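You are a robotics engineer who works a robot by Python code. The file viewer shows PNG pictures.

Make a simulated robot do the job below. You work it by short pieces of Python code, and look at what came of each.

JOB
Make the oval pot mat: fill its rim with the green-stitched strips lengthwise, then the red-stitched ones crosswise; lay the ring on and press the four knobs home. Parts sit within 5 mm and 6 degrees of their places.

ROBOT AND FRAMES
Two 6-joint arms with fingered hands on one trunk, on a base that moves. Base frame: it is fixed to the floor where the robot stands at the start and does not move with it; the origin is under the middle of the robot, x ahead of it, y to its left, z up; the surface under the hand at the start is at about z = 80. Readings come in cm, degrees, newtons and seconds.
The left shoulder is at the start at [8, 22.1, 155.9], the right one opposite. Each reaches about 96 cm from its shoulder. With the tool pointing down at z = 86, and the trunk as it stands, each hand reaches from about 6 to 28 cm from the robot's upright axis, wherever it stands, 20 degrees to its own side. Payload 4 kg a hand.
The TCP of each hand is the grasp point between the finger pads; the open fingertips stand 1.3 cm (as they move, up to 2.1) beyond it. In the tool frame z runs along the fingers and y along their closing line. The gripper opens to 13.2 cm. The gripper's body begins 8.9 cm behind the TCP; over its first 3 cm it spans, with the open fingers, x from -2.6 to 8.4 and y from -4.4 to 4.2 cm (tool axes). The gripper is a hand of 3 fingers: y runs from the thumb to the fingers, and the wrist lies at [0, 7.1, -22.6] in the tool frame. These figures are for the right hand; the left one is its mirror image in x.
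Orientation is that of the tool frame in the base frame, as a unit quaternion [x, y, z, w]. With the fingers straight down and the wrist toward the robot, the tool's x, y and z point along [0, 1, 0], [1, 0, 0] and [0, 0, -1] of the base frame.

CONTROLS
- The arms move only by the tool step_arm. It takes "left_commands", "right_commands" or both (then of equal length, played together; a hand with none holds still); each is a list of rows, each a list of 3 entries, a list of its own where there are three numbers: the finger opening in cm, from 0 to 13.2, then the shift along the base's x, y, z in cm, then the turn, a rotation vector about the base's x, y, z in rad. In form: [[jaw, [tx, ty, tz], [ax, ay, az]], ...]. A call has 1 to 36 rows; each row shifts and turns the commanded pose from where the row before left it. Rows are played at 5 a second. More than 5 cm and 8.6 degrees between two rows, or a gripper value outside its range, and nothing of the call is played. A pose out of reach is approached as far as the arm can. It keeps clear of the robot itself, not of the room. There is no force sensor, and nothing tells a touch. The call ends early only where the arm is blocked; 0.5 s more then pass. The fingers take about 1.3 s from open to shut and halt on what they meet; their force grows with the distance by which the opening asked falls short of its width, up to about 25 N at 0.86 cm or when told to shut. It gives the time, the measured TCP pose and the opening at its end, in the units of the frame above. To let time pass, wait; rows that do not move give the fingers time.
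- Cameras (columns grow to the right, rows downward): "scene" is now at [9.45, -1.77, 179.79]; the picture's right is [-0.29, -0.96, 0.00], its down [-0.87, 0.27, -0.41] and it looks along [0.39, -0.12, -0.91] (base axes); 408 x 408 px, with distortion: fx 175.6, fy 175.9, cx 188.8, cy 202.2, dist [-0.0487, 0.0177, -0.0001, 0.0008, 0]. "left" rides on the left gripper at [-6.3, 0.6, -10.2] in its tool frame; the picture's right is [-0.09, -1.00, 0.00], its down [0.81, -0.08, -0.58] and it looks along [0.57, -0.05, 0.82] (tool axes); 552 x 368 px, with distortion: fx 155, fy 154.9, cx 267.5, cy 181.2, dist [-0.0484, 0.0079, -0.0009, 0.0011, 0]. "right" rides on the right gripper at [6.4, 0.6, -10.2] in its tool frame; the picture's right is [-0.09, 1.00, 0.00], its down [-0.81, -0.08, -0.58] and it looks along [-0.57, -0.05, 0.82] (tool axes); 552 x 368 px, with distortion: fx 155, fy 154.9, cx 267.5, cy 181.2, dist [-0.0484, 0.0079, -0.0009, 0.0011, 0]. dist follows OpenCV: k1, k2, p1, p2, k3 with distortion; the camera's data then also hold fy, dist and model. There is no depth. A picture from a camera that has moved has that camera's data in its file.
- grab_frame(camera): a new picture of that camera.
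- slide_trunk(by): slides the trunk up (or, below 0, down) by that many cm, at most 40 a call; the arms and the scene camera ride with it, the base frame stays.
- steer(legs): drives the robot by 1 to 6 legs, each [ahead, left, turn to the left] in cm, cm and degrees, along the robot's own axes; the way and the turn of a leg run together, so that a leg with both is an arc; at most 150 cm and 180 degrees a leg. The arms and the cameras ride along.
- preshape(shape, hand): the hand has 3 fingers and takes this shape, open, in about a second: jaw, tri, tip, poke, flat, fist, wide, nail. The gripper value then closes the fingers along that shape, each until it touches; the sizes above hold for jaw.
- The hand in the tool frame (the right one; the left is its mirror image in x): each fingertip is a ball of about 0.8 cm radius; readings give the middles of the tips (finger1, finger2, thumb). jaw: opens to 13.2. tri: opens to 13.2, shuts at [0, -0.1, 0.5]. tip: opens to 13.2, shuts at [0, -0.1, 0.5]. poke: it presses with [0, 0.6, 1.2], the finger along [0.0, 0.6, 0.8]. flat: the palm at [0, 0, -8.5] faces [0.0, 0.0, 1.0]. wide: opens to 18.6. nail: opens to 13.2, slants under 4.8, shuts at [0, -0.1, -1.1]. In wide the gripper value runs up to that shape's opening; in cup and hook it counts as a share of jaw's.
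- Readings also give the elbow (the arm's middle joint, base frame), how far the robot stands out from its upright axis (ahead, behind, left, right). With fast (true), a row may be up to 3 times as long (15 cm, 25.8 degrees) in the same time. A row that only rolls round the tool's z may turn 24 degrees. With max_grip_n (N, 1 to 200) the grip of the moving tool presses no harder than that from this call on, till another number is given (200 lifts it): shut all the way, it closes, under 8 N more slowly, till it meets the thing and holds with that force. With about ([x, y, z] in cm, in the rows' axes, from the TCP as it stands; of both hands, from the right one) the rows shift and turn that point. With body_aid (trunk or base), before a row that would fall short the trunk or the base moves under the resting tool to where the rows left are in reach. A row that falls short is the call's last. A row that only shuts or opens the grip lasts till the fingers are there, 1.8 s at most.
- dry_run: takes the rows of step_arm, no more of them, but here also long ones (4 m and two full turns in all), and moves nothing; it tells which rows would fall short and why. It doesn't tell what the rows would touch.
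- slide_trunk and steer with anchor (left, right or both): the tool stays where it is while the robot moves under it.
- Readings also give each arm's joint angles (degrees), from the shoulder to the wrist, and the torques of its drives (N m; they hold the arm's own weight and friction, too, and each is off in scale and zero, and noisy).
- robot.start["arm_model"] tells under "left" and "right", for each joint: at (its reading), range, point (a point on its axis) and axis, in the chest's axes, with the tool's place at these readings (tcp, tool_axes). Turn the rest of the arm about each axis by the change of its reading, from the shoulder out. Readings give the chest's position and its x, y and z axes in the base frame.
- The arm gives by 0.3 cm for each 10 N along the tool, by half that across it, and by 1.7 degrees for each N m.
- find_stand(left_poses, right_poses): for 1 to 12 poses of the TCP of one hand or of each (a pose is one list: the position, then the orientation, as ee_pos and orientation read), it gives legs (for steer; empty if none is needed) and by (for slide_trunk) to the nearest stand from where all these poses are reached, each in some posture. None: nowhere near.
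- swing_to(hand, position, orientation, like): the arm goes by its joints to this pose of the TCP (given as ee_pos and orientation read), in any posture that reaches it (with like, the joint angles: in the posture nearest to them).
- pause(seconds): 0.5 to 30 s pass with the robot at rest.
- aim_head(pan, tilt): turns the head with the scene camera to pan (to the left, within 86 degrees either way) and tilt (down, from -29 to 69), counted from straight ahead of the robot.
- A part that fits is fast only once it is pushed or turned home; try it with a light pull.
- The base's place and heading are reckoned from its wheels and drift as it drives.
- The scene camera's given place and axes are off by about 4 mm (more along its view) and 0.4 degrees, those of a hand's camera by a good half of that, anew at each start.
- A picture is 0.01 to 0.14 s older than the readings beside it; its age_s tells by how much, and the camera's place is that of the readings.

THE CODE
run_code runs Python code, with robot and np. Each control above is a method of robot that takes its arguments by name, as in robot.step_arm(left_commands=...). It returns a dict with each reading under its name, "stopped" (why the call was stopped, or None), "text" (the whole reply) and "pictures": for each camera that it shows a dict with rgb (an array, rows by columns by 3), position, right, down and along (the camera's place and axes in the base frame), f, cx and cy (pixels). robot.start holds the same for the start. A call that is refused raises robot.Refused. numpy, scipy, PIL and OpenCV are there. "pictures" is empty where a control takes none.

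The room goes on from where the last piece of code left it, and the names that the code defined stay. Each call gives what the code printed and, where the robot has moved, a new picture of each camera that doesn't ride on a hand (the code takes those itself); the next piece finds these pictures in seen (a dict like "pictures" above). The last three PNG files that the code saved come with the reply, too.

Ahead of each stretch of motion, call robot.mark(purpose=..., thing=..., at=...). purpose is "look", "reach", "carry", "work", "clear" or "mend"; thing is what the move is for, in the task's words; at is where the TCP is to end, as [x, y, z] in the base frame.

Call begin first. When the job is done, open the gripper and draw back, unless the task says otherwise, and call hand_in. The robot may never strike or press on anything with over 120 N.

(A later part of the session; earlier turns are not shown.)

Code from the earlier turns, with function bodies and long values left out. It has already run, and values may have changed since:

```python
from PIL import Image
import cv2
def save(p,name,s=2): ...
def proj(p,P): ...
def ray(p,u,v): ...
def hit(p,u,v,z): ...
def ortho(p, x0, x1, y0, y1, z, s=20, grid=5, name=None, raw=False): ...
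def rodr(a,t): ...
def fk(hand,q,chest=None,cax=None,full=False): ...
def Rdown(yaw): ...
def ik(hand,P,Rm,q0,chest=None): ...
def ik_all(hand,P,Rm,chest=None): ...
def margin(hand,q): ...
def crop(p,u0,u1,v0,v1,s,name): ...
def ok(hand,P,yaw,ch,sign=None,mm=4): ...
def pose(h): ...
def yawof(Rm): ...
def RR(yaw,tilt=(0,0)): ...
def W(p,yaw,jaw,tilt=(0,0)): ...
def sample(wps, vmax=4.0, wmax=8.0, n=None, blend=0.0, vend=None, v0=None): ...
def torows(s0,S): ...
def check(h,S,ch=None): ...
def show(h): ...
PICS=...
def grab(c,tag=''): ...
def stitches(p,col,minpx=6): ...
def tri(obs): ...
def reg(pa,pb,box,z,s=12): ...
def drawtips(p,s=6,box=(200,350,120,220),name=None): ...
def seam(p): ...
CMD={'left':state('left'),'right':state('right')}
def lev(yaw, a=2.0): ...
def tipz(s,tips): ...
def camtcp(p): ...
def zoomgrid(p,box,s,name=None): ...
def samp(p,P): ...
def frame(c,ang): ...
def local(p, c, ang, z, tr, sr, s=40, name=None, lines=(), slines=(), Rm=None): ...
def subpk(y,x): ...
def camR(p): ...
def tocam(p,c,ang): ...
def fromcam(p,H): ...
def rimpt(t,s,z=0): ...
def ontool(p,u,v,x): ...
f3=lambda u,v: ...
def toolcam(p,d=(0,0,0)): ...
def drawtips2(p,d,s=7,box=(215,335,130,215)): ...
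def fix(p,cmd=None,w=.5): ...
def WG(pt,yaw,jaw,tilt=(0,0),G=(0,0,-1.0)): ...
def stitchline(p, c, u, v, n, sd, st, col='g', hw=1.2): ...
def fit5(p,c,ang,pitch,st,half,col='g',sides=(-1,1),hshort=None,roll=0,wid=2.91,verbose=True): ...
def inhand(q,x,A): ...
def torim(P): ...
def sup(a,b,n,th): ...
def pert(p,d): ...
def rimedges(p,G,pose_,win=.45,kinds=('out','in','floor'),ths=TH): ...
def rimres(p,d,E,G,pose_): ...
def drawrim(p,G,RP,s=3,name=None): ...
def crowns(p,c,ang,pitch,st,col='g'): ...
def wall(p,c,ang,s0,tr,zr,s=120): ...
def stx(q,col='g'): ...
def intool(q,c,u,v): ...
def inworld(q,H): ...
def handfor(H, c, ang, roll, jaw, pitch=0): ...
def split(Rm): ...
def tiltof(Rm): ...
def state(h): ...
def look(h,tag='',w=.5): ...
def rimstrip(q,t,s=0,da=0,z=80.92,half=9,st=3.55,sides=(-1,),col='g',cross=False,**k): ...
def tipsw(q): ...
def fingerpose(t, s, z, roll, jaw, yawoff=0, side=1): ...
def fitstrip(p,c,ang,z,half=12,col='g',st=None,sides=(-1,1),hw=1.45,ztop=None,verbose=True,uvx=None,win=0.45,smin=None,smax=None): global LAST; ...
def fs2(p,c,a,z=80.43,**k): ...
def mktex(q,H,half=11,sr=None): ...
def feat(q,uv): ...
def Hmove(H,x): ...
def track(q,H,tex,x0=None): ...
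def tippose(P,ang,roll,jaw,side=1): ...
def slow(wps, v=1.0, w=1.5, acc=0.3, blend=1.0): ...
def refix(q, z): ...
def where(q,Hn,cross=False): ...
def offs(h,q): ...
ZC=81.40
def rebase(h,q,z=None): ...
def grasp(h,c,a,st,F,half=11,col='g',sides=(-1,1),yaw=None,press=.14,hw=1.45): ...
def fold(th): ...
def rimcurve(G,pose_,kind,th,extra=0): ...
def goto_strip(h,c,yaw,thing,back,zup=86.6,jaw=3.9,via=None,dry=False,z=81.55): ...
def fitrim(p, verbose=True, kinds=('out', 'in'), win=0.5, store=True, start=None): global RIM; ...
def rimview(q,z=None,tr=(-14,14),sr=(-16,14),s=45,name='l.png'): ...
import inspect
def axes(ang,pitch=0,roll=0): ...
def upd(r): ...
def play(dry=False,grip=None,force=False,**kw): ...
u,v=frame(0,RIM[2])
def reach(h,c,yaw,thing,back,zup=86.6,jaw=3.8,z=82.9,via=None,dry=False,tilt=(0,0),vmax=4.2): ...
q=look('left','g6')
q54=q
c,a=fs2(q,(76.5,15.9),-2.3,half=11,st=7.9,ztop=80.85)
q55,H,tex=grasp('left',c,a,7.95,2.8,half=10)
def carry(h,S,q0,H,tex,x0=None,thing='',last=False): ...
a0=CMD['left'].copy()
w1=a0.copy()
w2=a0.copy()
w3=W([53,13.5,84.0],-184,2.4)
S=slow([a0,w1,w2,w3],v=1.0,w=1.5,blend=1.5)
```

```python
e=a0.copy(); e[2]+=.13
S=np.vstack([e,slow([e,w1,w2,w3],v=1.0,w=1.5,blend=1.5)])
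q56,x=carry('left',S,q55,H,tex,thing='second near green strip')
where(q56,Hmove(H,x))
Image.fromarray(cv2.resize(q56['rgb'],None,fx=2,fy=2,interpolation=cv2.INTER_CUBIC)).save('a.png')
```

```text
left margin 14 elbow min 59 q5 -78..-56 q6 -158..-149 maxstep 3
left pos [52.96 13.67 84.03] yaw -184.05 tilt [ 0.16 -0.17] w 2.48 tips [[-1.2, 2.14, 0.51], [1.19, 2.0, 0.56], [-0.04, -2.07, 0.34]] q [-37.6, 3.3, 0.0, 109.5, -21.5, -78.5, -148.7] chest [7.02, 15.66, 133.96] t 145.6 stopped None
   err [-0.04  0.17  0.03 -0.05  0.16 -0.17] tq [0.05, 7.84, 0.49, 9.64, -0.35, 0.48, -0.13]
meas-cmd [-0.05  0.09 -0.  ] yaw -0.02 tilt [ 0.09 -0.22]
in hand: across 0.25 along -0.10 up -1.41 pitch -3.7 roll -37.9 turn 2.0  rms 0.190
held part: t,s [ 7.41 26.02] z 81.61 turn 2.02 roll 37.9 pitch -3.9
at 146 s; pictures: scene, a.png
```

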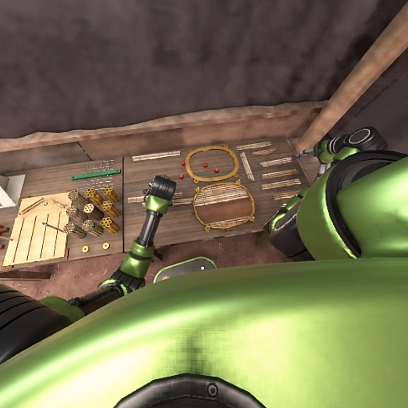

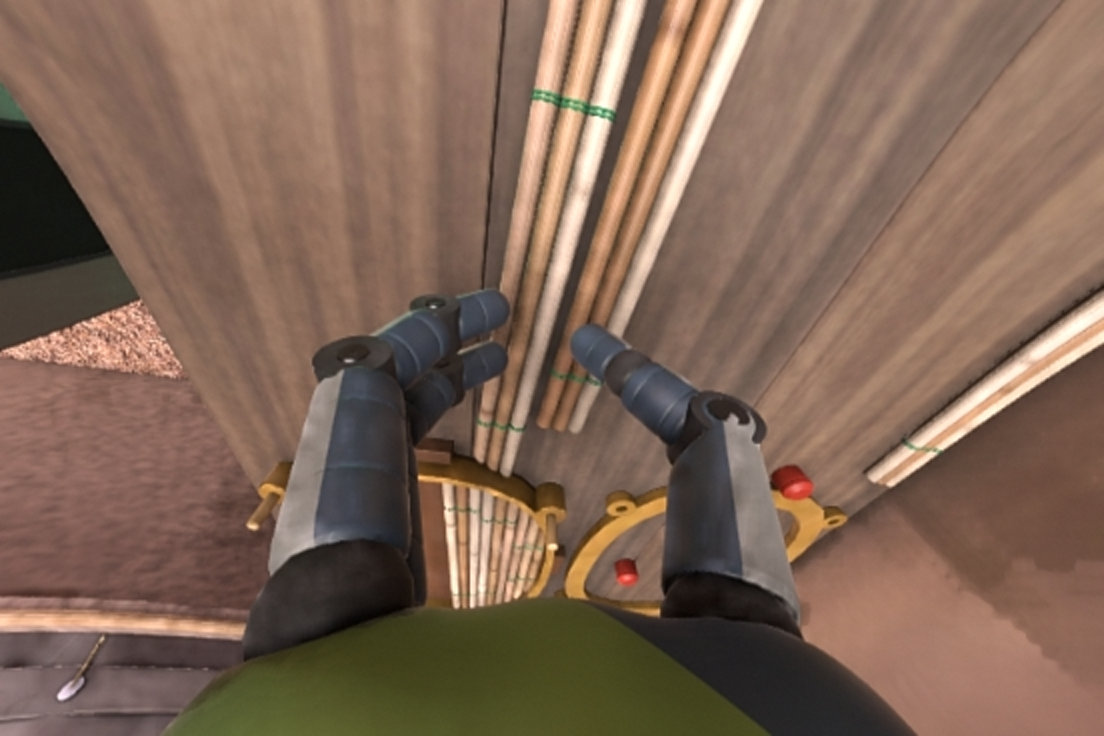

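```python
ims=[crop(PICS[i],215,335,130,215,5,None) for i in (26,28,29,79)]
Image.fromarray(np.vstack([np.hstack(ims[:2]),np.hstack(ims[2:])])).save('a.png')
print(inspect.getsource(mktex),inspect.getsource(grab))
def hist(i0,idx,c,a,st,half=10):
    q=refix(fix(PICS[i0]),ZC); cc,aa=fs2(q,c,a,half=half,st=st,ztop=80.85); Hh=intool(q,cc,*frame(0,aa)); tx=mktex(q,Hh,half); print(Hh[0].round(2))
    for i in idx:
        print(i,PICS[i]['tag'],PICS[i].get('t'),end=' '); track(fix(PICS[i]),Hh,tx)
def ya(i): return split(PICS[i]['ee'][1])[0]+180
hist(36,[37,38,39,40],PICS[36]['ee'][0],ya(36),7.95)
hist(51,[52,53,54],PICS[51]['ee'][0],ya(51),7.95)
hist(59,[60],PICS[59]['ee'][0],ya(59),9.18)
hist(64,[65],PICS[64]['ee'][0],ya(64),3.54,8)
print(PICS[51].keys())
```

```text
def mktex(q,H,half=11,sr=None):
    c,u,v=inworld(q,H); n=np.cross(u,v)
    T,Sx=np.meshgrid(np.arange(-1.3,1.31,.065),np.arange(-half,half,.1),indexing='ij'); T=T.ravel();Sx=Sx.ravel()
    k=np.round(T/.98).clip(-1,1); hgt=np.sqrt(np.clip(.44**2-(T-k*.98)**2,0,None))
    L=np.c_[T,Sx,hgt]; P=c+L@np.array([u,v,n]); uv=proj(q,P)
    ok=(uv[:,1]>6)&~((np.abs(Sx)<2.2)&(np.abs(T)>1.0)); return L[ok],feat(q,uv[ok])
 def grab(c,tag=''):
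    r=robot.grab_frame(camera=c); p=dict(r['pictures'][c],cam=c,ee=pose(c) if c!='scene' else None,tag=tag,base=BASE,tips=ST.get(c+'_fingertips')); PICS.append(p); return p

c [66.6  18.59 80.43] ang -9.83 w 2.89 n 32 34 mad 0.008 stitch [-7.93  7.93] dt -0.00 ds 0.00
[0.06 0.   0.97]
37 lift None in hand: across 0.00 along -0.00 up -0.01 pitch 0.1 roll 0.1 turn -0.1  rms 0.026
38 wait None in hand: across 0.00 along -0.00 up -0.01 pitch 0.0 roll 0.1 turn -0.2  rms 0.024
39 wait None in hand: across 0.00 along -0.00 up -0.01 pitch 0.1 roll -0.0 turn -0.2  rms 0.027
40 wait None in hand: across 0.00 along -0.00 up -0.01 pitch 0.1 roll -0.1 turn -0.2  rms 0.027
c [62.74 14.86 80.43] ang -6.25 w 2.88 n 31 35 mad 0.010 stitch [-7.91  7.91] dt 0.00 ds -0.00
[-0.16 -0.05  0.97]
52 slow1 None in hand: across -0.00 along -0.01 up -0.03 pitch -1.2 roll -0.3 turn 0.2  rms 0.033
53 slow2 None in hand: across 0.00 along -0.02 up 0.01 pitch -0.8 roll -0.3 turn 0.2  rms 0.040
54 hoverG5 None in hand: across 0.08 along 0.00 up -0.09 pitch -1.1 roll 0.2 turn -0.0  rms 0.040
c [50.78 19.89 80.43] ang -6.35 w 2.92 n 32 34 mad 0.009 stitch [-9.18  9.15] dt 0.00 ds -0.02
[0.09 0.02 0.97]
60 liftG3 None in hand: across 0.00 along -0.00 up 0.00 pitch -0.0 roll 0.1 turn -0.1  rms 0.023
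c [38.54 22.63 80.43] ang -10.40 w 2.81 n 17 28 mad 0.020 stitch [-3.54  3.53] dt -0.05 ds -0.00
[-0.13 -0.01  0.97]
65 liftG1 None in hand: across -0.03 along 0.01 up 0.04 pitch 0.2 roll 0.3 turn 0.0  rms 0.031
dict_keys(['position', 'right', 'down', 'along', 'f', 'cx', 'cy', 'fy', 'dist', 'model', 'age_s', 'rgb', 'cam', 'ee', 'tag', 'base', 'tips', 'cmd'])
at 146 s; pictures: a.png
```

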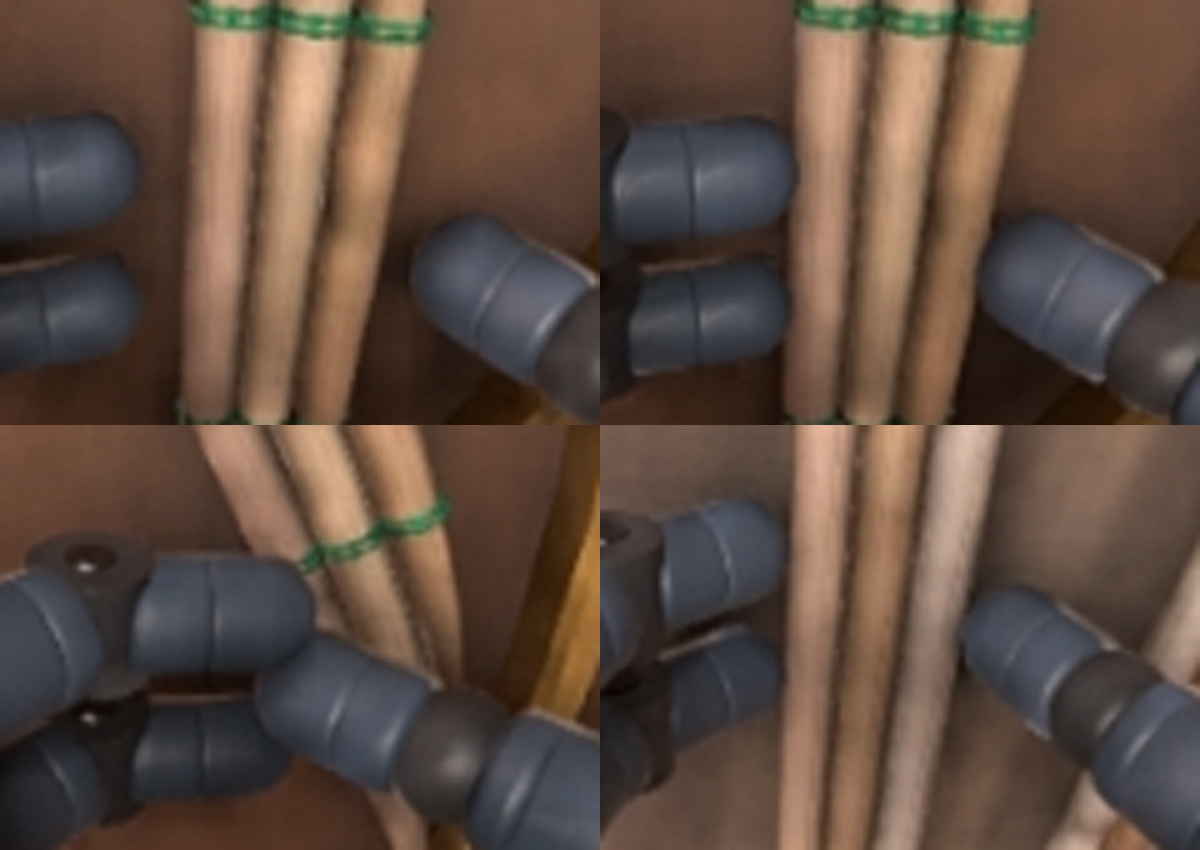

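```python
q=q56; print(q['tcp'][0],q['position'])
crop(q,215,305,170,260,12,'a.png')
for pit in (0,-4):
    z=80.43+(0 if pit==0 else .9)
    c,a=np.array([52.6,14,z]),-4
    for it in range(3): c,a=fitstrip(q,c,a,z,half=10,st=7.95,sides=(1,),uvx=axes(a,pit),win=.6,verbose=it==2)
    local(q,c,a,z,(-5,7),(-17,12),s=45,name='l%d.png'%(-pit),lines=(-1.45,1.45),slines=(-7.95,7.95),Rm=axes(a,pit))
qr=look('right','g6'); print(proj(qr,np.array([[52,1,82],[53,26,80.4]])))
```

```text
[52.97663454 13.54258511 83.99755547] [52.61581559 19.94384374 94.28684105]
c [51.95 13.56 80.43] ang -7.27 w 2.90 n 0 34 mad 0.182 stitch [-7.98  8.  ] dt -0.22 ds 0.01
c [52.77 14.13 81.33] ang -2.23 w 2.90 n 0 34 mad 0.183 stitch [-7.28  7.28] dt 0.00 ds -0.00
meas-cmd [ 0.03 -0.    0.  ] yaw -0.13 tilt [0.21 0.01]
[[255.2214175  274.15255679]
 [261.29755851 295.29805081]]
at 146 s; pictures: a.png, l0.png, l4.png
```

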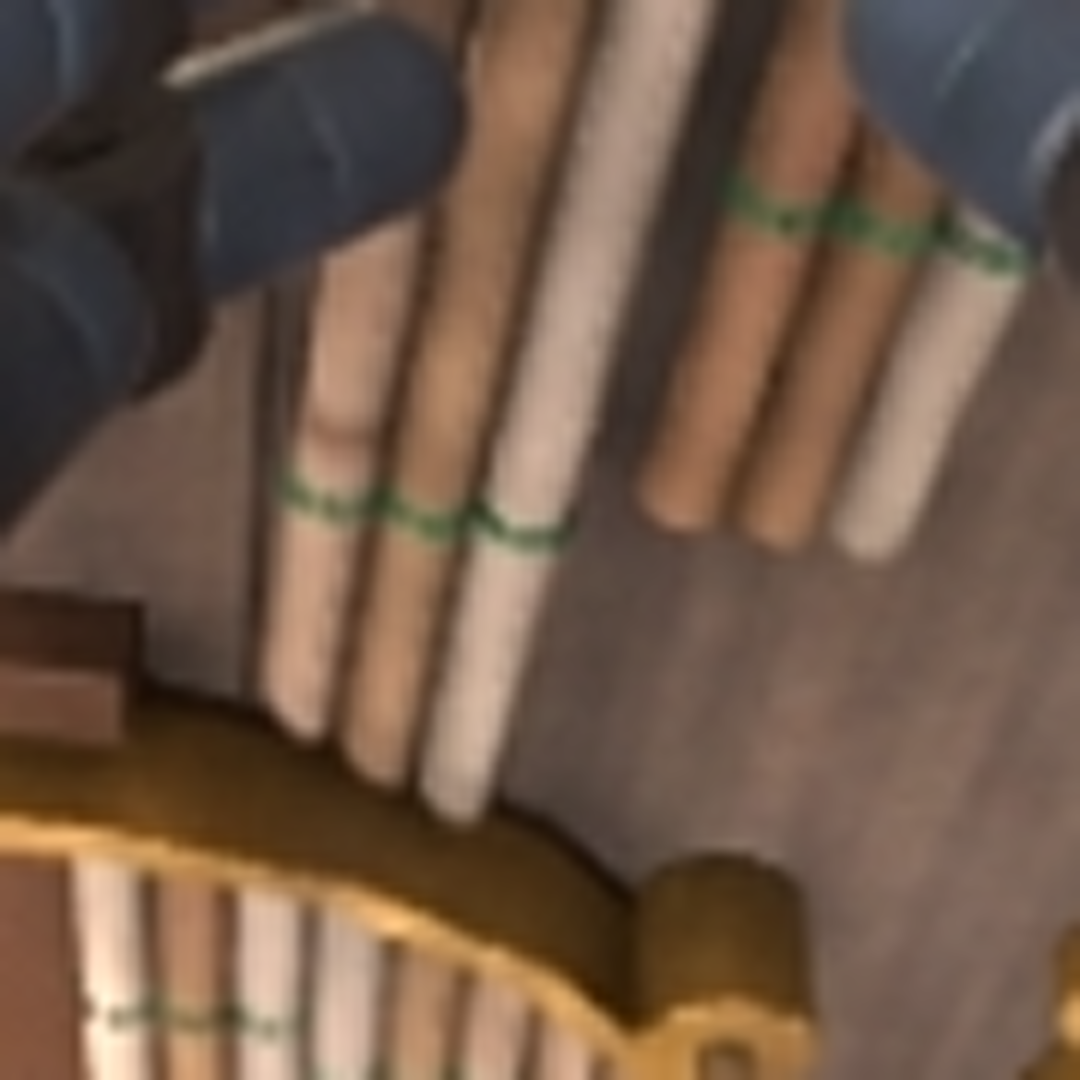

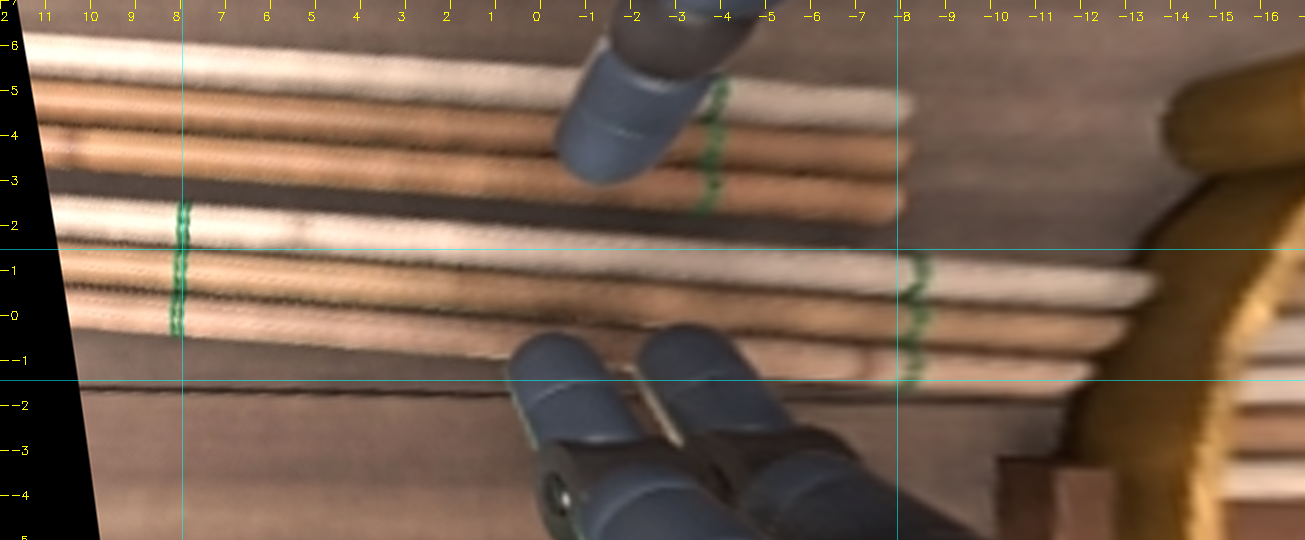

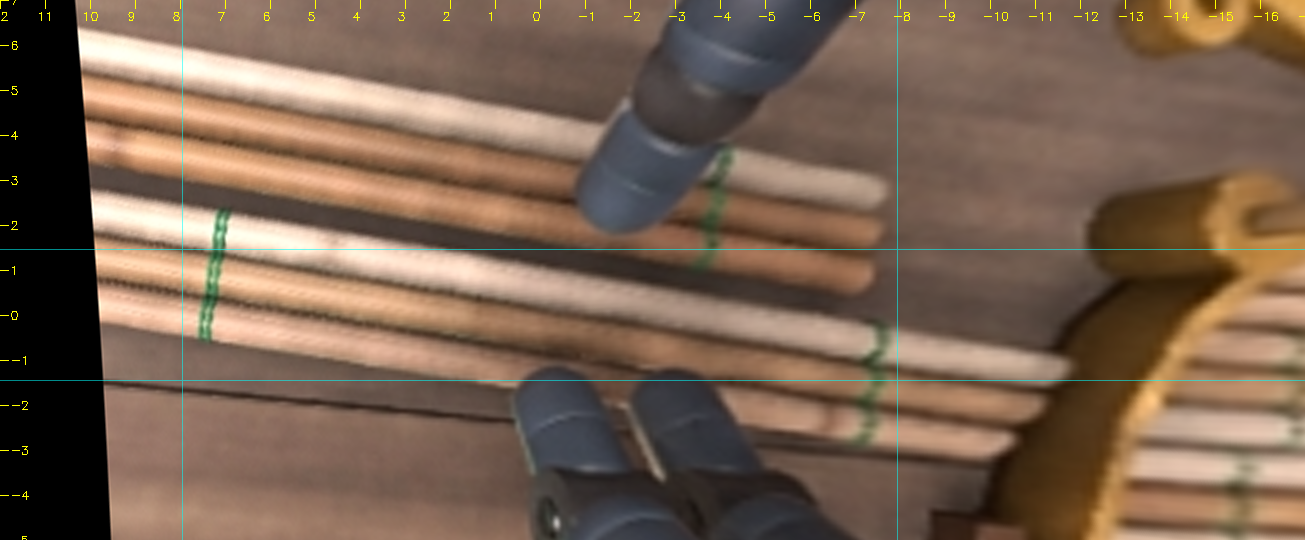

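```python
q=q56
c6,a6=fs2(q,(52.3,13.5),-11.5,half=10,st=7.95,ztop=80.85)
c4,a4=fs2(q,(56.8,18.5),-11.3,half=9,st=9.45,ztop=80.85,sides=(-1,))
u6,v6=frame(0,a6); print('G4 in G6 frame',(c4-c6)@u6,(c4-c6)@v6)
qq=fitrim(q,store=False)
ortho(q,44,70,-6,30,80.45,30,2,'a.png')
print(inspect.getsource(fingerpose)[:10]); print(CMD['left'])
```

```text
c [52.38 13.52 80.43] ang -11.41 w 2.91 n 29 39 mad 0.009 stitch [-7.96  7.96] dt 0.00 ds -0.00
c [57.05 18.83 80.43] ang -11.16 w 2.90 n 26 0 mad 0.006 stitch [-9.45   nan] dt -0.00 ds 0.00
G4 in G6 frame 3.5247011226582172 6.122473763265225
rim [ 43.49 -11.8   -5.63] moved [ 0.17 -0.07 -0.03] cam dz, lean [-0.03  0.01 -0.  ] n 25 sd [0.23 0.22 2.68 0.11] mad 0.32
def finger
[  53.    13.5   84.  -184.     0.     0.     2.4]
at 146 s; pictures: a.png
```

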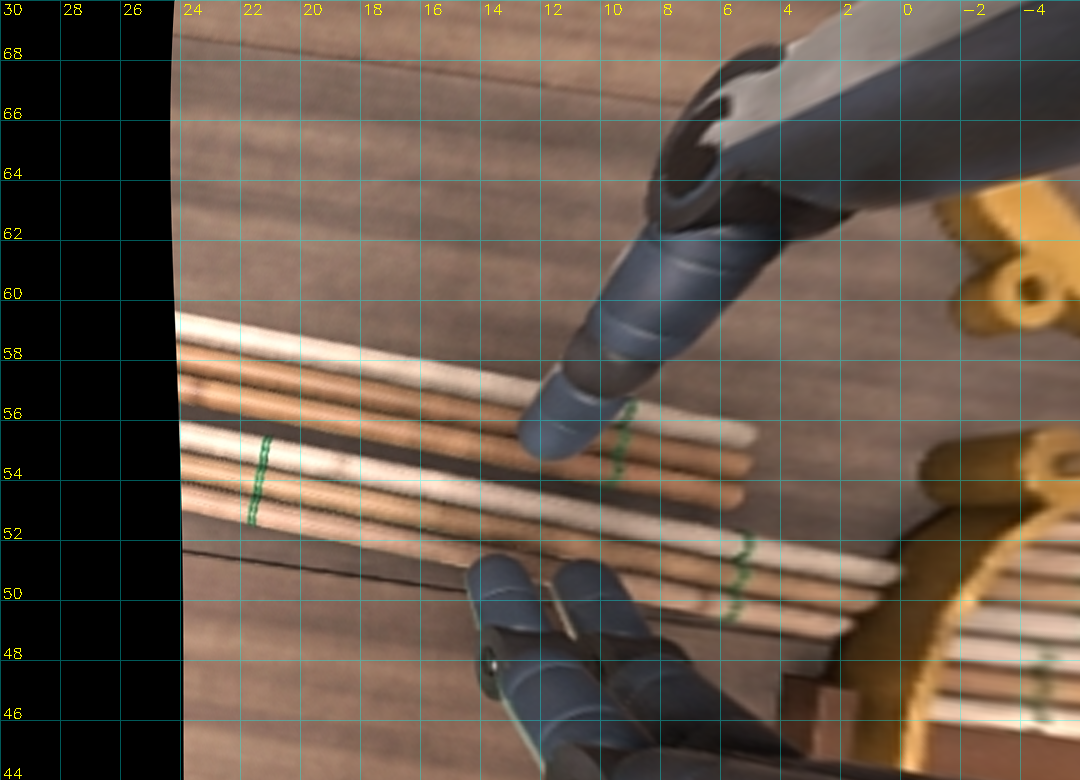

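```python
rebase('left',q56)
def P6(t,s,z): return np.array([c6[0],c6[1],z])+t*u6+s*v6
t0=tippose(P6(3.3,0,82.3),a6,-7,3.85,side=-1); t1=tippose(P6(3.3,0,81.52),a6,-7,3.85,side=-1); t2=tippose(P6(5.5,0,81.52),a6,-7,3.85,side=-1)
S=np.vstack([sample([CMD['left'],t0,t1],vmax=1.5,wmax=6,blend=.3),sample([t1,t2],vmax=1.0)]); S[:,6]=3.85
print(S.round(2)); assert check('left',S)
robot.mark(purpose='mend',thing='green centre strip beside the fallen one',at=[float(x) for x in t2[:3]])
play(left=S)
q=look('left','drag'); print(tipsw(q).round(2))
local(q,c6,a6,80.45,(-4,9),(-15,12),s=45,name='l.png',lines=(-1.45,1.45),slines=(-7.9,7.9))
```

```text
[[  52.97   13.51   83.79 -185.65    0.35    1.42    3.85]
 [  52.95   13.45   83.31 -189.3     1.01    4.86    3.85]
 [  52.94   13.41   82.64 -191.41    1.38    6.86    3.85]
 [  52.94   13.41   82.26 -191.41    1.38    6.86    3.85]
 [  53.32   13.33   82.26 -191.41    1.38    6.86    3.85]
 [  54.19   13.16   82.26 -191.41    1.38    6.86    3.85]
 [  54.83   13.03   82.26 -191.41    1.38    6.86    3.85]
 [  55.09   12.98   82.26 -191.41    1.38    6.86    3.85]]
left margin 13 elbow min 100 q5 -80..-79 q6 -159..-151 maxstep 5
left pos [55.04 13.09 82.03] yaw -191.46 tilt [1.25 6.8 ] w 4.26 tips [[-1.12, 2.69, 0.5], [1.18, 2.76, 0.48], [0.02, -3.61, 0.59]] q [-33.7, 9.0, 0.0, 100.7, -12.1, -78.7, -158.5] chest [7.07, 15.65, 133.94] t 147.9 stopped None
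   err [-0.05  0.11 -0.23 -0.05 -0.13 -0.06] tq [0.15, 9.88, 0.7, 9.11, -0.27, 0.32, -0.15]
meas-cmd [-0.02  0.04 -0.15] yaw 0.03 tilt [-0.2  -0.08]
[[52.62 14.63 82.  ]
 [52.11 12.39 82.04]
 [58.52 12.28 81.16]]
at 148 s; pictures: scene, l.png
```

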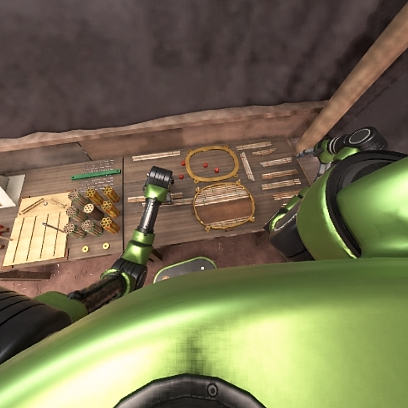

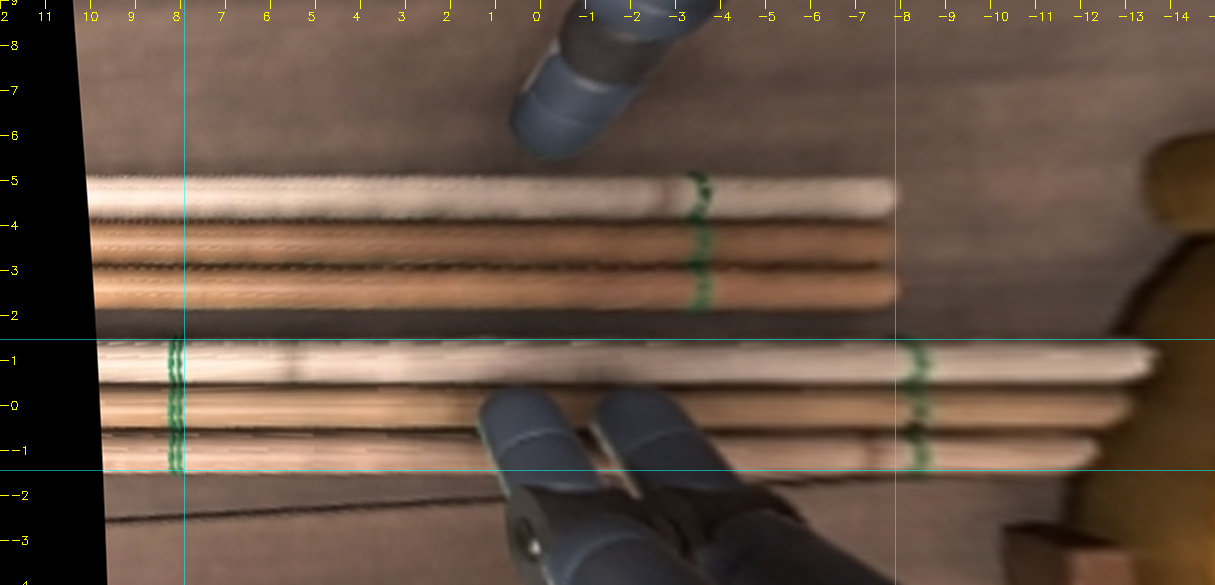

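```python
rebase('left',q)
crop(q,200,420,120,290,5,'a.png')
t0=CMD['left'].copy(); t0[2]+=.85
t1=tippose(P6(1.85,0,81.95),a6,-7,3.85,side=-1)
S=sample([CMD['left'],t0,t1],vmax=1.6,wmax=6,blend=.4); assert check('left',S)
robot.mark(purpose='mend',thing='green centre strip beside the fallen one',at=[float(x) for x in t1[:3]])
play(left=S,grip=200)
q=look('left','drag'); print([((t-c6)@u6,(t-c6)@v6,t[2]) for t in tipsw(q)])
local(q,c6,a6,80.8,(-4,9),(-15,12),s=45,name='l.png',lines=(-1.45,1.45),slines=(-7.9,7.9))
cc,aa=fs2(q,c6,a6,half=10,st=7.95,ztop=80.85); print((cc-c6)@u6)
```

```text
left margin 13 elbow min 101 q5 -81..-79 q6 -159..-158 maxstep 2
left pos [51.46 13.79 82.74] yaw -191.39 tilt [1.09 6.82] w 3.89 tips [[-1.12, 2.69, 0.5], [1.18, 2.76, 0.48], [0.01, -2.94, 0.44]] q [-35.6, 4.3, 0.0, 107.5, -13.0, -81.1, -157.2] chest [7.02, 15.67, 133.96] t 149.4 stopped None
   err [-0.06  0.09  0.05  0.02 -0.3  -0.04] tq [-0.59, 8.38, 0.86, 10.28, -0.44, 0.32, -0.1]
meas-cmd [-0.11  0.06  0.  ] yaw 0.11 tilt [-0.28 -0.09]
[(np.float64(-3.678717574096597), np.float64(1.1331126017102244), np.float64(82.51124589908504)), (np.float64(-3.7408665975566753), np.float64(-1.1668894843122577), np.float64(82.54903350519058)), (np.float64(1.9206442378679742), np.float64(0.012655816648971304), np.float64(81.90369022960031))]
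c [52.35 13.63 80.43] ang -11.36 w 2.89 n 39 34 mad 0.014 stitch [-7.9  7.9] dt -0.00 ds 0.00
-0.048268618240231584
at 149 s; pictures: scene, a.png, l.png
```

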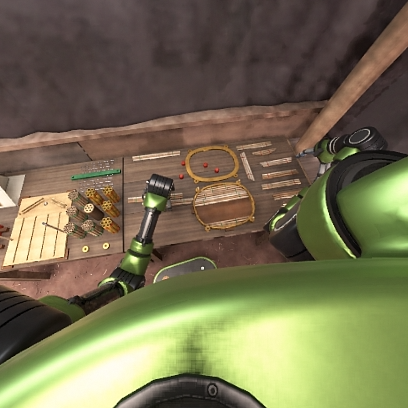

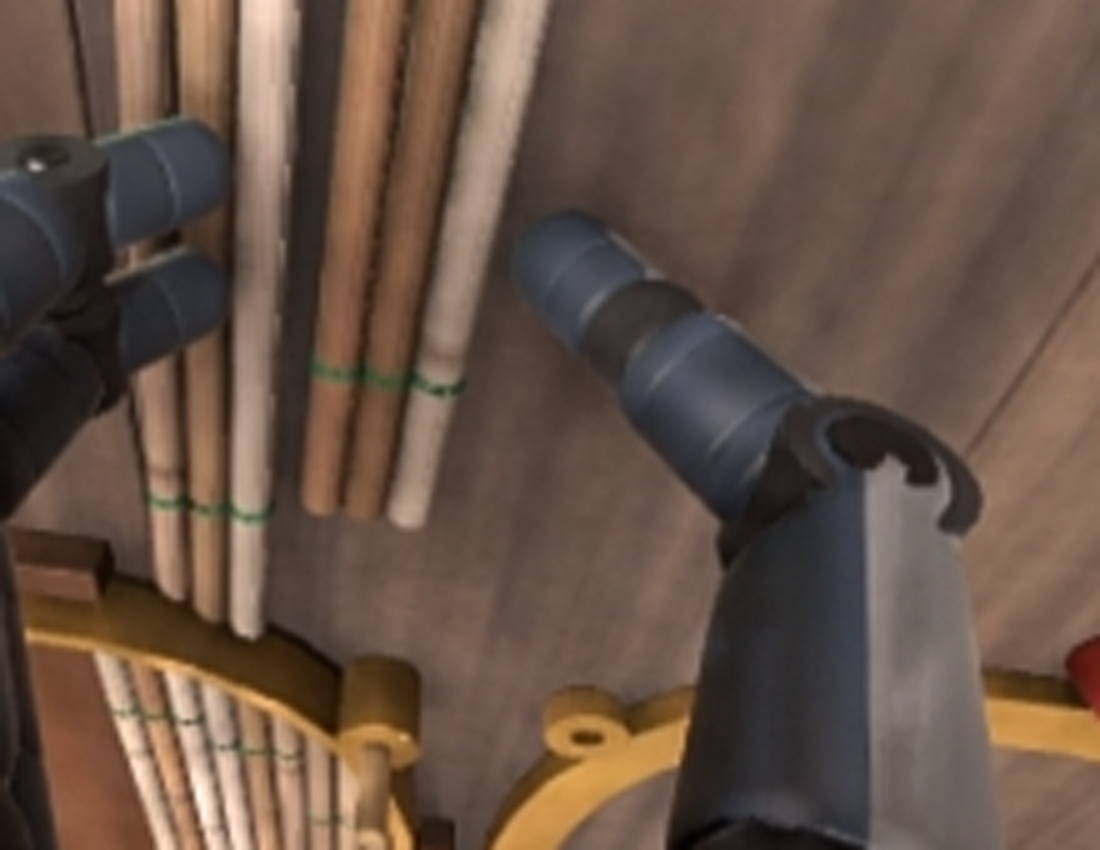

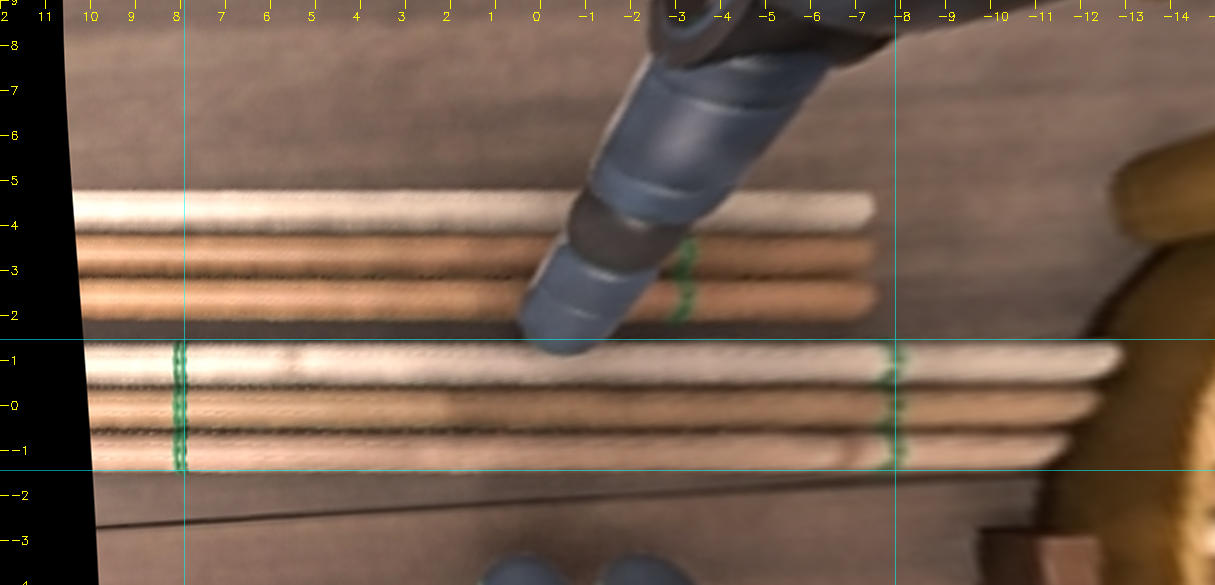

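```python
rebase('left',q)
t1=CMD['left'].copy(); t1[:3]+=-.27*u6+[0,0,-.55]; t2=t1.copy(); t2[:3]+=2.3*u6+[0,0,-.15]
S=np.vstack([t1,t1,sample([t1,t2],vmax=.9)]); assert check('left',S)
robot.mark(purpose='mend',thing='green centre strip beside the fallen one',at=[float(x) for x in t2[:3]])
play(left=S)
q=look('left','drag'); print([np.round(((t-c6)@u6,(t-c6)@v6,t[2]),2) for t in tipsw(q)])
local(q,c6,a6,80.45,(-4,9),(-15,12),s=45,name='l.png',lines=(-1.45,1.45),slines=(-7.9,7.9))
cc,aa=fs2(q,c6,a6,half=10,st=7.95,ztop=80.85); print((cc-c6)@u6)
```

```text
left margin 14 elbow min 102 q5 -80..-79 q6 -158..-157 maxstep 1
left pos [53.23 13.3  82.  ] yaw -191.39 tilt [1.27 6.97] w 3.86 tips [[-1.12, 2.69, 0.5], [1.18, 2.76, 0.48], [-0.02, -2.81, 0.39]] q [-34.5, 6.8, 0.0, 103.2, -12.5, -79.2, -157.8] chest [7.03, 15.66, 133.96] t 151.2 stopped None
   err [-0.22 -0.03  0.01 -0.04  0.05  0.16] tq [0.16, 9.37, 0.16, 9.5, -0.33, 0.6, -0.19]
meas-cmd [-0.2   0.04  0.03] yaw -0.01 tilt [-0.04  0.09]
[array([-1.75,  1.14, 81.83]), array([-1.81, -1.16, 81.87]), array([ 3.72,  0.04, 81.28])]
c [52.11 13.63 80.43] ang -11.64 w 2.87 n 30 38 mad 0.023 stitch [-7.96  7.96] dt -0.01 ds -0.00
-0.2934406904466251
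at 151 s; pictures: scene, l.png
```

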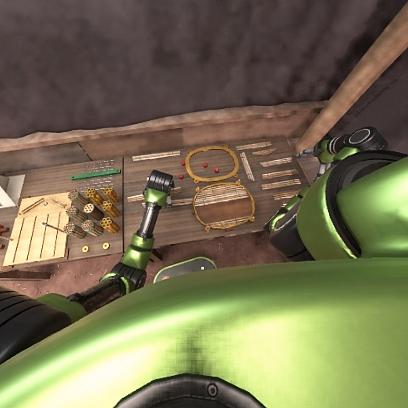

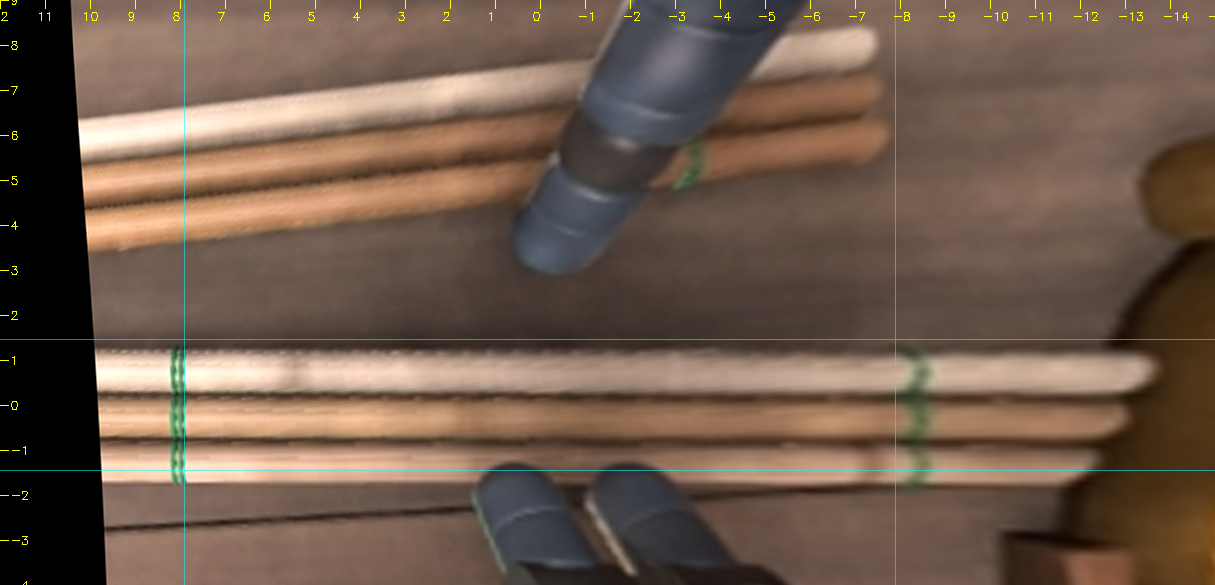

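```python
rebase('left',q); c6,a6=cc,aa; u6,v6=frame(0,a6)
h1=W([c6[0],c6[1],81.95],a6-180,3.85,CMD['left'][4:6]*.5); g=W([c6[0],c6[1],81.42],a6-180,3.85); cl=g.copy(); cl[6]=2.6
S=np.vstack([sample([CMD['left'],h1,g],vmax=1.0,wmax=5,blend=.3),cl]); assert check('left',S)
robot.mark(purpose='mend',thing='second near green strip',at=[float(x) for x in g[:3]])
play(left=S)
qa=look('left','close'); xa=track(qa,H,tex); t=np.array(qa['tips']); print('span',(t[0,1]+t[1,1])/2-t[2,1],qa['meas'])
pr=cl.copy(); pr[2]-=.55
play(left=np.array([pr]))
qb=look('left','press'); xb=track(qb,H,tex); t=np.array(qb['tips']); print('span',(t[0,1]+t[1,1])/2-t[2,1],qb['meas'])
Image.fromarray(np.hstack([crop(p,215,335,130,215,5,None) for p in (qa,qb)])).save('a.png')
```

```text
left margin 14 elbow min 104 q5 -78..-72 q6 -158..-155 maxstep 3
left pos [52.22 13.64 81.45] yaw -191.77 tilt [0.19 0.31] w 2.76 tips [[-1.18, 2.07, 0.53], [1.19, 2.1, 0.44], [0.08, -2.01, 0.4]] q [-36.8, 1.2, 0.0, 107.9, -16.5, -72.7, -155.2] chest [7.0, 15.67, 133.96] t 153.7 stopped None
   err [ 0.11  0.01  0.03 -0.13  0.19  0.31] tq [-0.12, 7.6, 0.43, 9.39, -0.33, 0.42, -0.15]
meas-cmd [ 0.12 -0.01  0.05] yaw -0.12 tilt [0.16 0.3 ]
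in hand: across -0.03 along 0.03 up -0.03 pitch 0.1 roll 0.5 turn 0.5  rms 0.037
span 4.095 [52.22504655 13.61962599 81.47288061]
left pos [52.2  13.63 81.37] yaw -191.61 tilt [ 0.16 -0.02] w 2.83 tips [[-1.18, 2.07, 0.53], [1.19, 2.1, 0.44], [0.02, -2.13, 0.22]] q [-36.8, 1.2, 0.0, 107.5, -16.6, -72.2, -155.1] chest [6.75, 15.67, 134.08] t 154.4 stopped None
   err [ 0.09 -0.    0.5   0.03  0.16 -0.02] tq [0.14, 5.14, 0.88, 3.11, -0.04, 0.18, -0.15]
meas-cmd [ 0.13 -0.11  0.51] yaw 0.04 tilt [ 0.12 -0.07]
in hand: across -0.06 along 0.04 up 0.05 pitch 0.1 roll 0.6 turn 0.5  rms 0.033
span 4.215 [52.23722289 13.51926953 81.3832443 ]
at 154 s; pictures: scene, a.png
```

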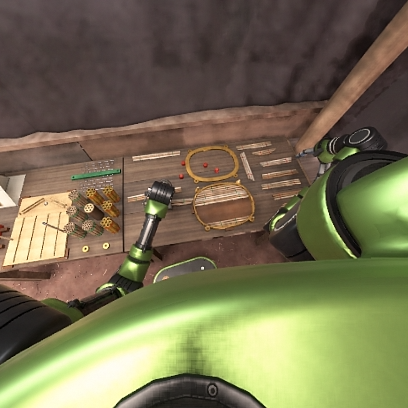

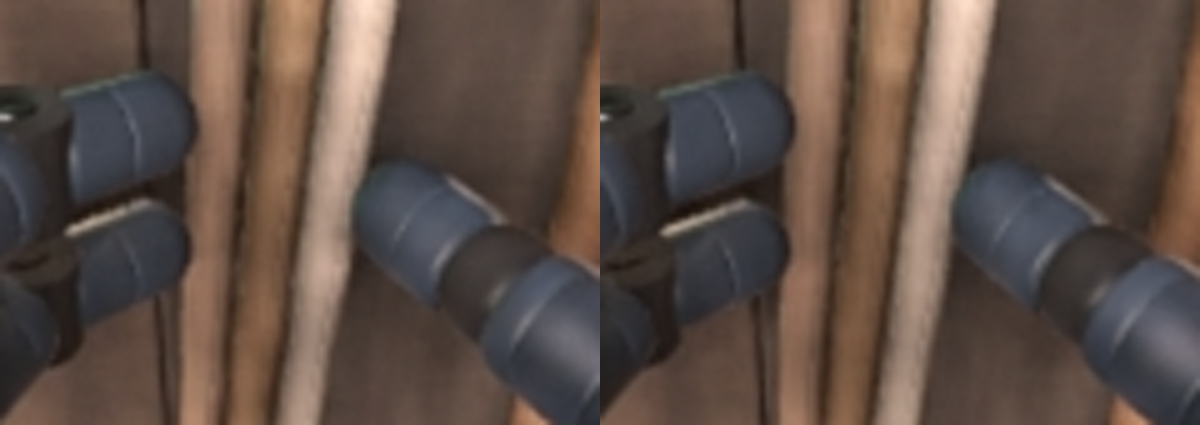

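```python
a0=CMD['left'].copy(); w0=a0.copy(); w0[2]=81.5; w1=a0.copy(); w1[:3]+=[0,.3,0]; w1[2]=82.6; w2=W([50.6,13.8,84.2],-190.5,2.6)
S=np.vstack([w0,slow([w0,w1,w2],v=1.0,w=1.5,blend=.8)]); print(len(S))
qc,xc=carry('left',S,qb,H,tex,x0=xb,thing='second near green strip'); t=np.array(qc['tips']); print('span',(t[0,1]+t[1,1])/2-t[2,1])
Image.fromarray(cv2.resize(qc['rgb'],None,fx=2,fy=2,interpolation=cv2.INTER_CUBIC)).save('a.png')
```

```text
7
left margin 16 elbow min 107 q5 -77..-72 q6 -156..-155 maxstep 1
left pos [50.86 13.8  84.27] yaw -190.71 tilt [0.1  0.23] w 2.6 tips [[-1.18, 2.07, 0.53], [1.19, 2.1, 0.44], [-0.01, -2.19, 0.45]] q [-38.1, 0.4, 0.0, 113.4, -17.5, -77.9, -154.7] chest [6.95, 15.76, 134.03] t 156.2 stopped None
   err [ 0.26  0.    0.07 -0.21  0.1   0.23] tq [-0.48, 7.09, 0.94, 9.38, -0.42, 0.48, -0.18]
meas-cmd [ 0.21 -0.04  0.06] yaw -0.3 tilt [0.12 0.22]
in hand: across 0.16 along -0.12 up -0.29 pitch 10.3 roll -7.1 turn -0.0  rms 0.144
span 4.275
at 156 s; pictures: scene, a.png
```

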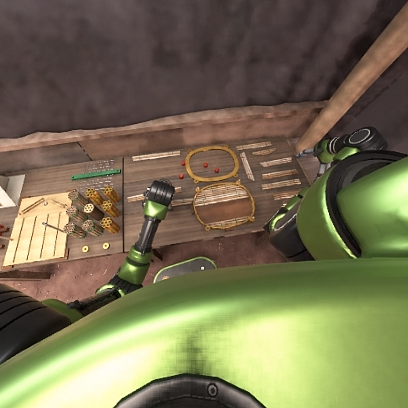

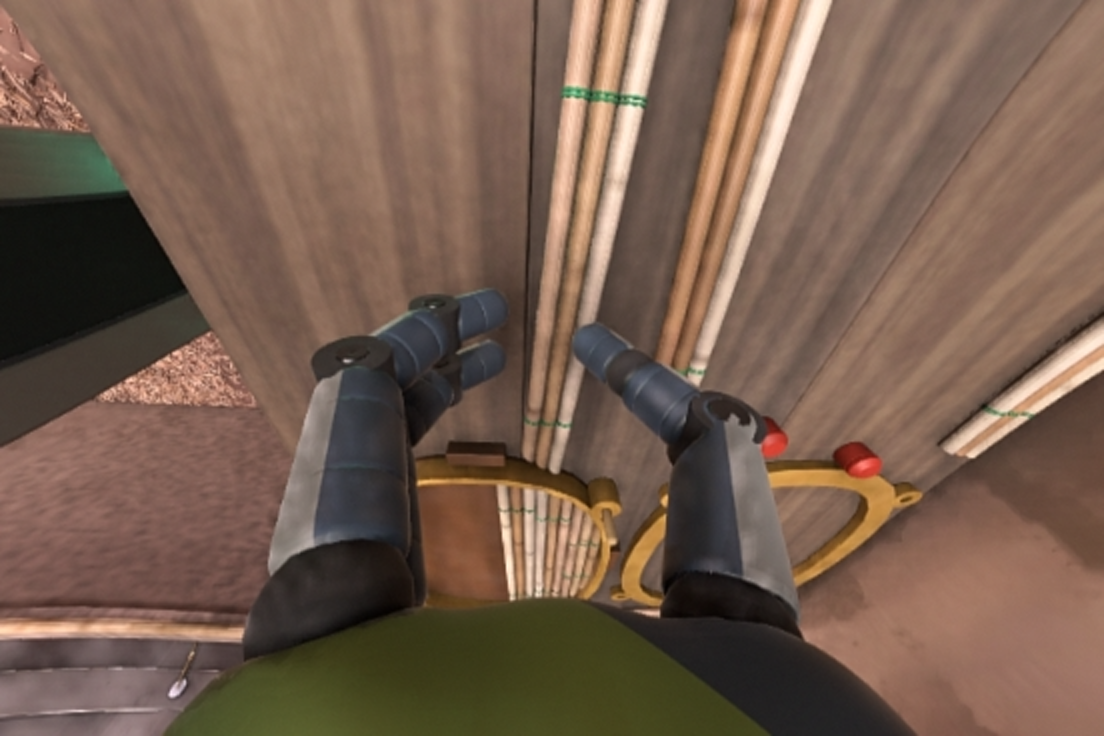

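```python
q=qc
c6,a6=fs2(q,c6,a6,half=10,st=7.95,ztop=80.85); u6,v6=frame(0,a6)
c4,a4=fs2(q,P6(5.3,6.0,0),-4.1,half=9,st=9.45,ztop=80.85,sides=(-1,))
u4,v4=frame(0,a4)
local(q,c4,a4,80.45,(-9,4),(-20,6),s=45,name='l.png',lines=(-1.45,1.45),slines=(-9.45,))
```

```text
c [52.12 13.76 80.43] ang -11.25 w 2.92 n 39 34 mad 0.008 stitch [-7.93  7.93] dt -0.00 ds 0.00
c [58.92 18.71 80.43] ang -4.31 w 2.90 n 27 0 mad 0.007 stitch [-9.45   nan] dt 0.00 ds 0.00
at 156 s; pictures: l.png
```

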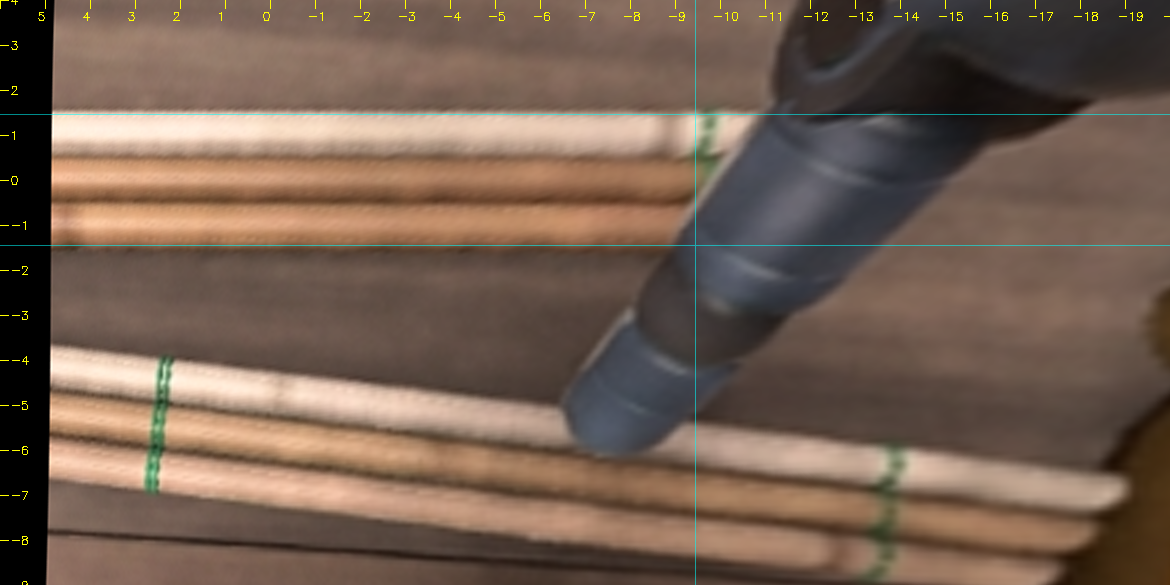

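```python
rebase('left',q)
def span(q): t=np.array(q['tips']); return round((t[0,1]+t[1,1])/2-t[2,1],2)
hv=W([c6[0],c6[1],82.6],a6-180,3.85); g=W([c6[0],c6[1],81.33],a6-180,3.85); cl=g.copy(); cl[6]=2.4
S=sample([CMD['left'],hv,g],vmax=1.3,blend=.4); S[:,6]=3.85; S=np.vstack([S,cl]); assert check('left',S)
robot.mark(purpose='mend',thing='second near green strip',at=[float(x) for x in g[:3]])
play(left=S,grip=2.8)
qa=look('left','close'); xa=track(qa,H,tex); print('span',span(qa))
rebase('left',qa,z=81.33); Ha=Hmove(H,xa)
e=CMD['left'].copy(); e[2]+=.1; w1=e.copy(); w1[2]=82.55
w2=handfor(Ha,np.array([c4[0],c4[1],81.6])-5.3*v4,a4,0,2.4)
S=np.vstack([e,slow([e,w1,w2],v=1.0,w=1.5,blend=.5)]); print(len(S))
qb,xb=carry('left',S,qa,H,tex,x0=xa,thing='second near green strip'); print('span',span(qb))
cc,uu,vv=inworld(qb,Hmove(H,xb)); print('over G4: t',(cc-c4)@u4,'z',cc[2])
cc4,aa4=fs2(qb,c4,a4,half=9,ztop=80.85,sides=(-1,1))
Image.fromarray(cv2.resize(qb['rgb'],None,fx=2,fy=2,interpolation=cv2.INTER_CUBIC)).save('a.png')
```

```text
left margin 16 elbow min 107 q5 -77..-72 q6 -156..-155 maxstep 2
left pos [52.19 13.81 81.54] yaw -191.36 tilt [ 0.06 -0.25] w 2.9 tips [[-1.18, 2.07, 0.53], [1.19, 2.1, 0.44], [-0.07, -2.32, 0.38]] q [-36.8, 0.6, 0.0, 108.3, -17.0, -72.1, -154.7] chest [6.91, 15.76, 134.03] t 158.5 stopped None
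   err [ 0.07  0.05  0.21 -0.11  0.06 -0.25] tq [0.08, 6.52, 0.87, 7.16, -0.29, -0.05, -0.27]
meas-cmd [0.07 0.08 0.17] yaw -0.07 tilt [ 0.06 -0.32]
in hand: across 0.04 along -0.06 up 0.04 pitch 0.3 roll 0.6 turn 0.3  rms 0.035
span 4.4
11
left margin 16 elbow min 99 q5 -74..-72 q6 -156..-152 maxstep 2
left pos [58.52 13.58 82.45] yaw -184.46 tilt [-0.26 -0.4 ] w 2.84 tips [[-1.18, 2.07, 0.53], [1.19, 2.1, 0.44], [-0.07, -2.32, 0.38]] q [-33.1, 9.1, 0.0, 99.7, -18.7, -72.6, -151.6] chest [6.97, 15.75, 134.03] t 161.2 stopped None
   err [ 0.05  0.1  -0.08 -0.03  0.13  0.34] tq [0.48, 9.85, 0.63, 9.28, -0.43, 0.7, -0.2]
meas-cmd [ 0.05  0.07 -0.06] yaw -0.04 tilt [0.02 0.29]
in hand: across 0.03 along -0.06 up 0.02 pitch 0.7 roll 0.5 turn 0.3  rms 0.034
span 4.4
over G4: t 0.009755579609361789 z 81.55225230017457
c [59.03 18.7  80.43] ang -4.41 w 3.22 n 20 22 mad 0.010 stitch [] dt -0.00 ds 0.00
at 161 s; pictures: scene, a.png
```

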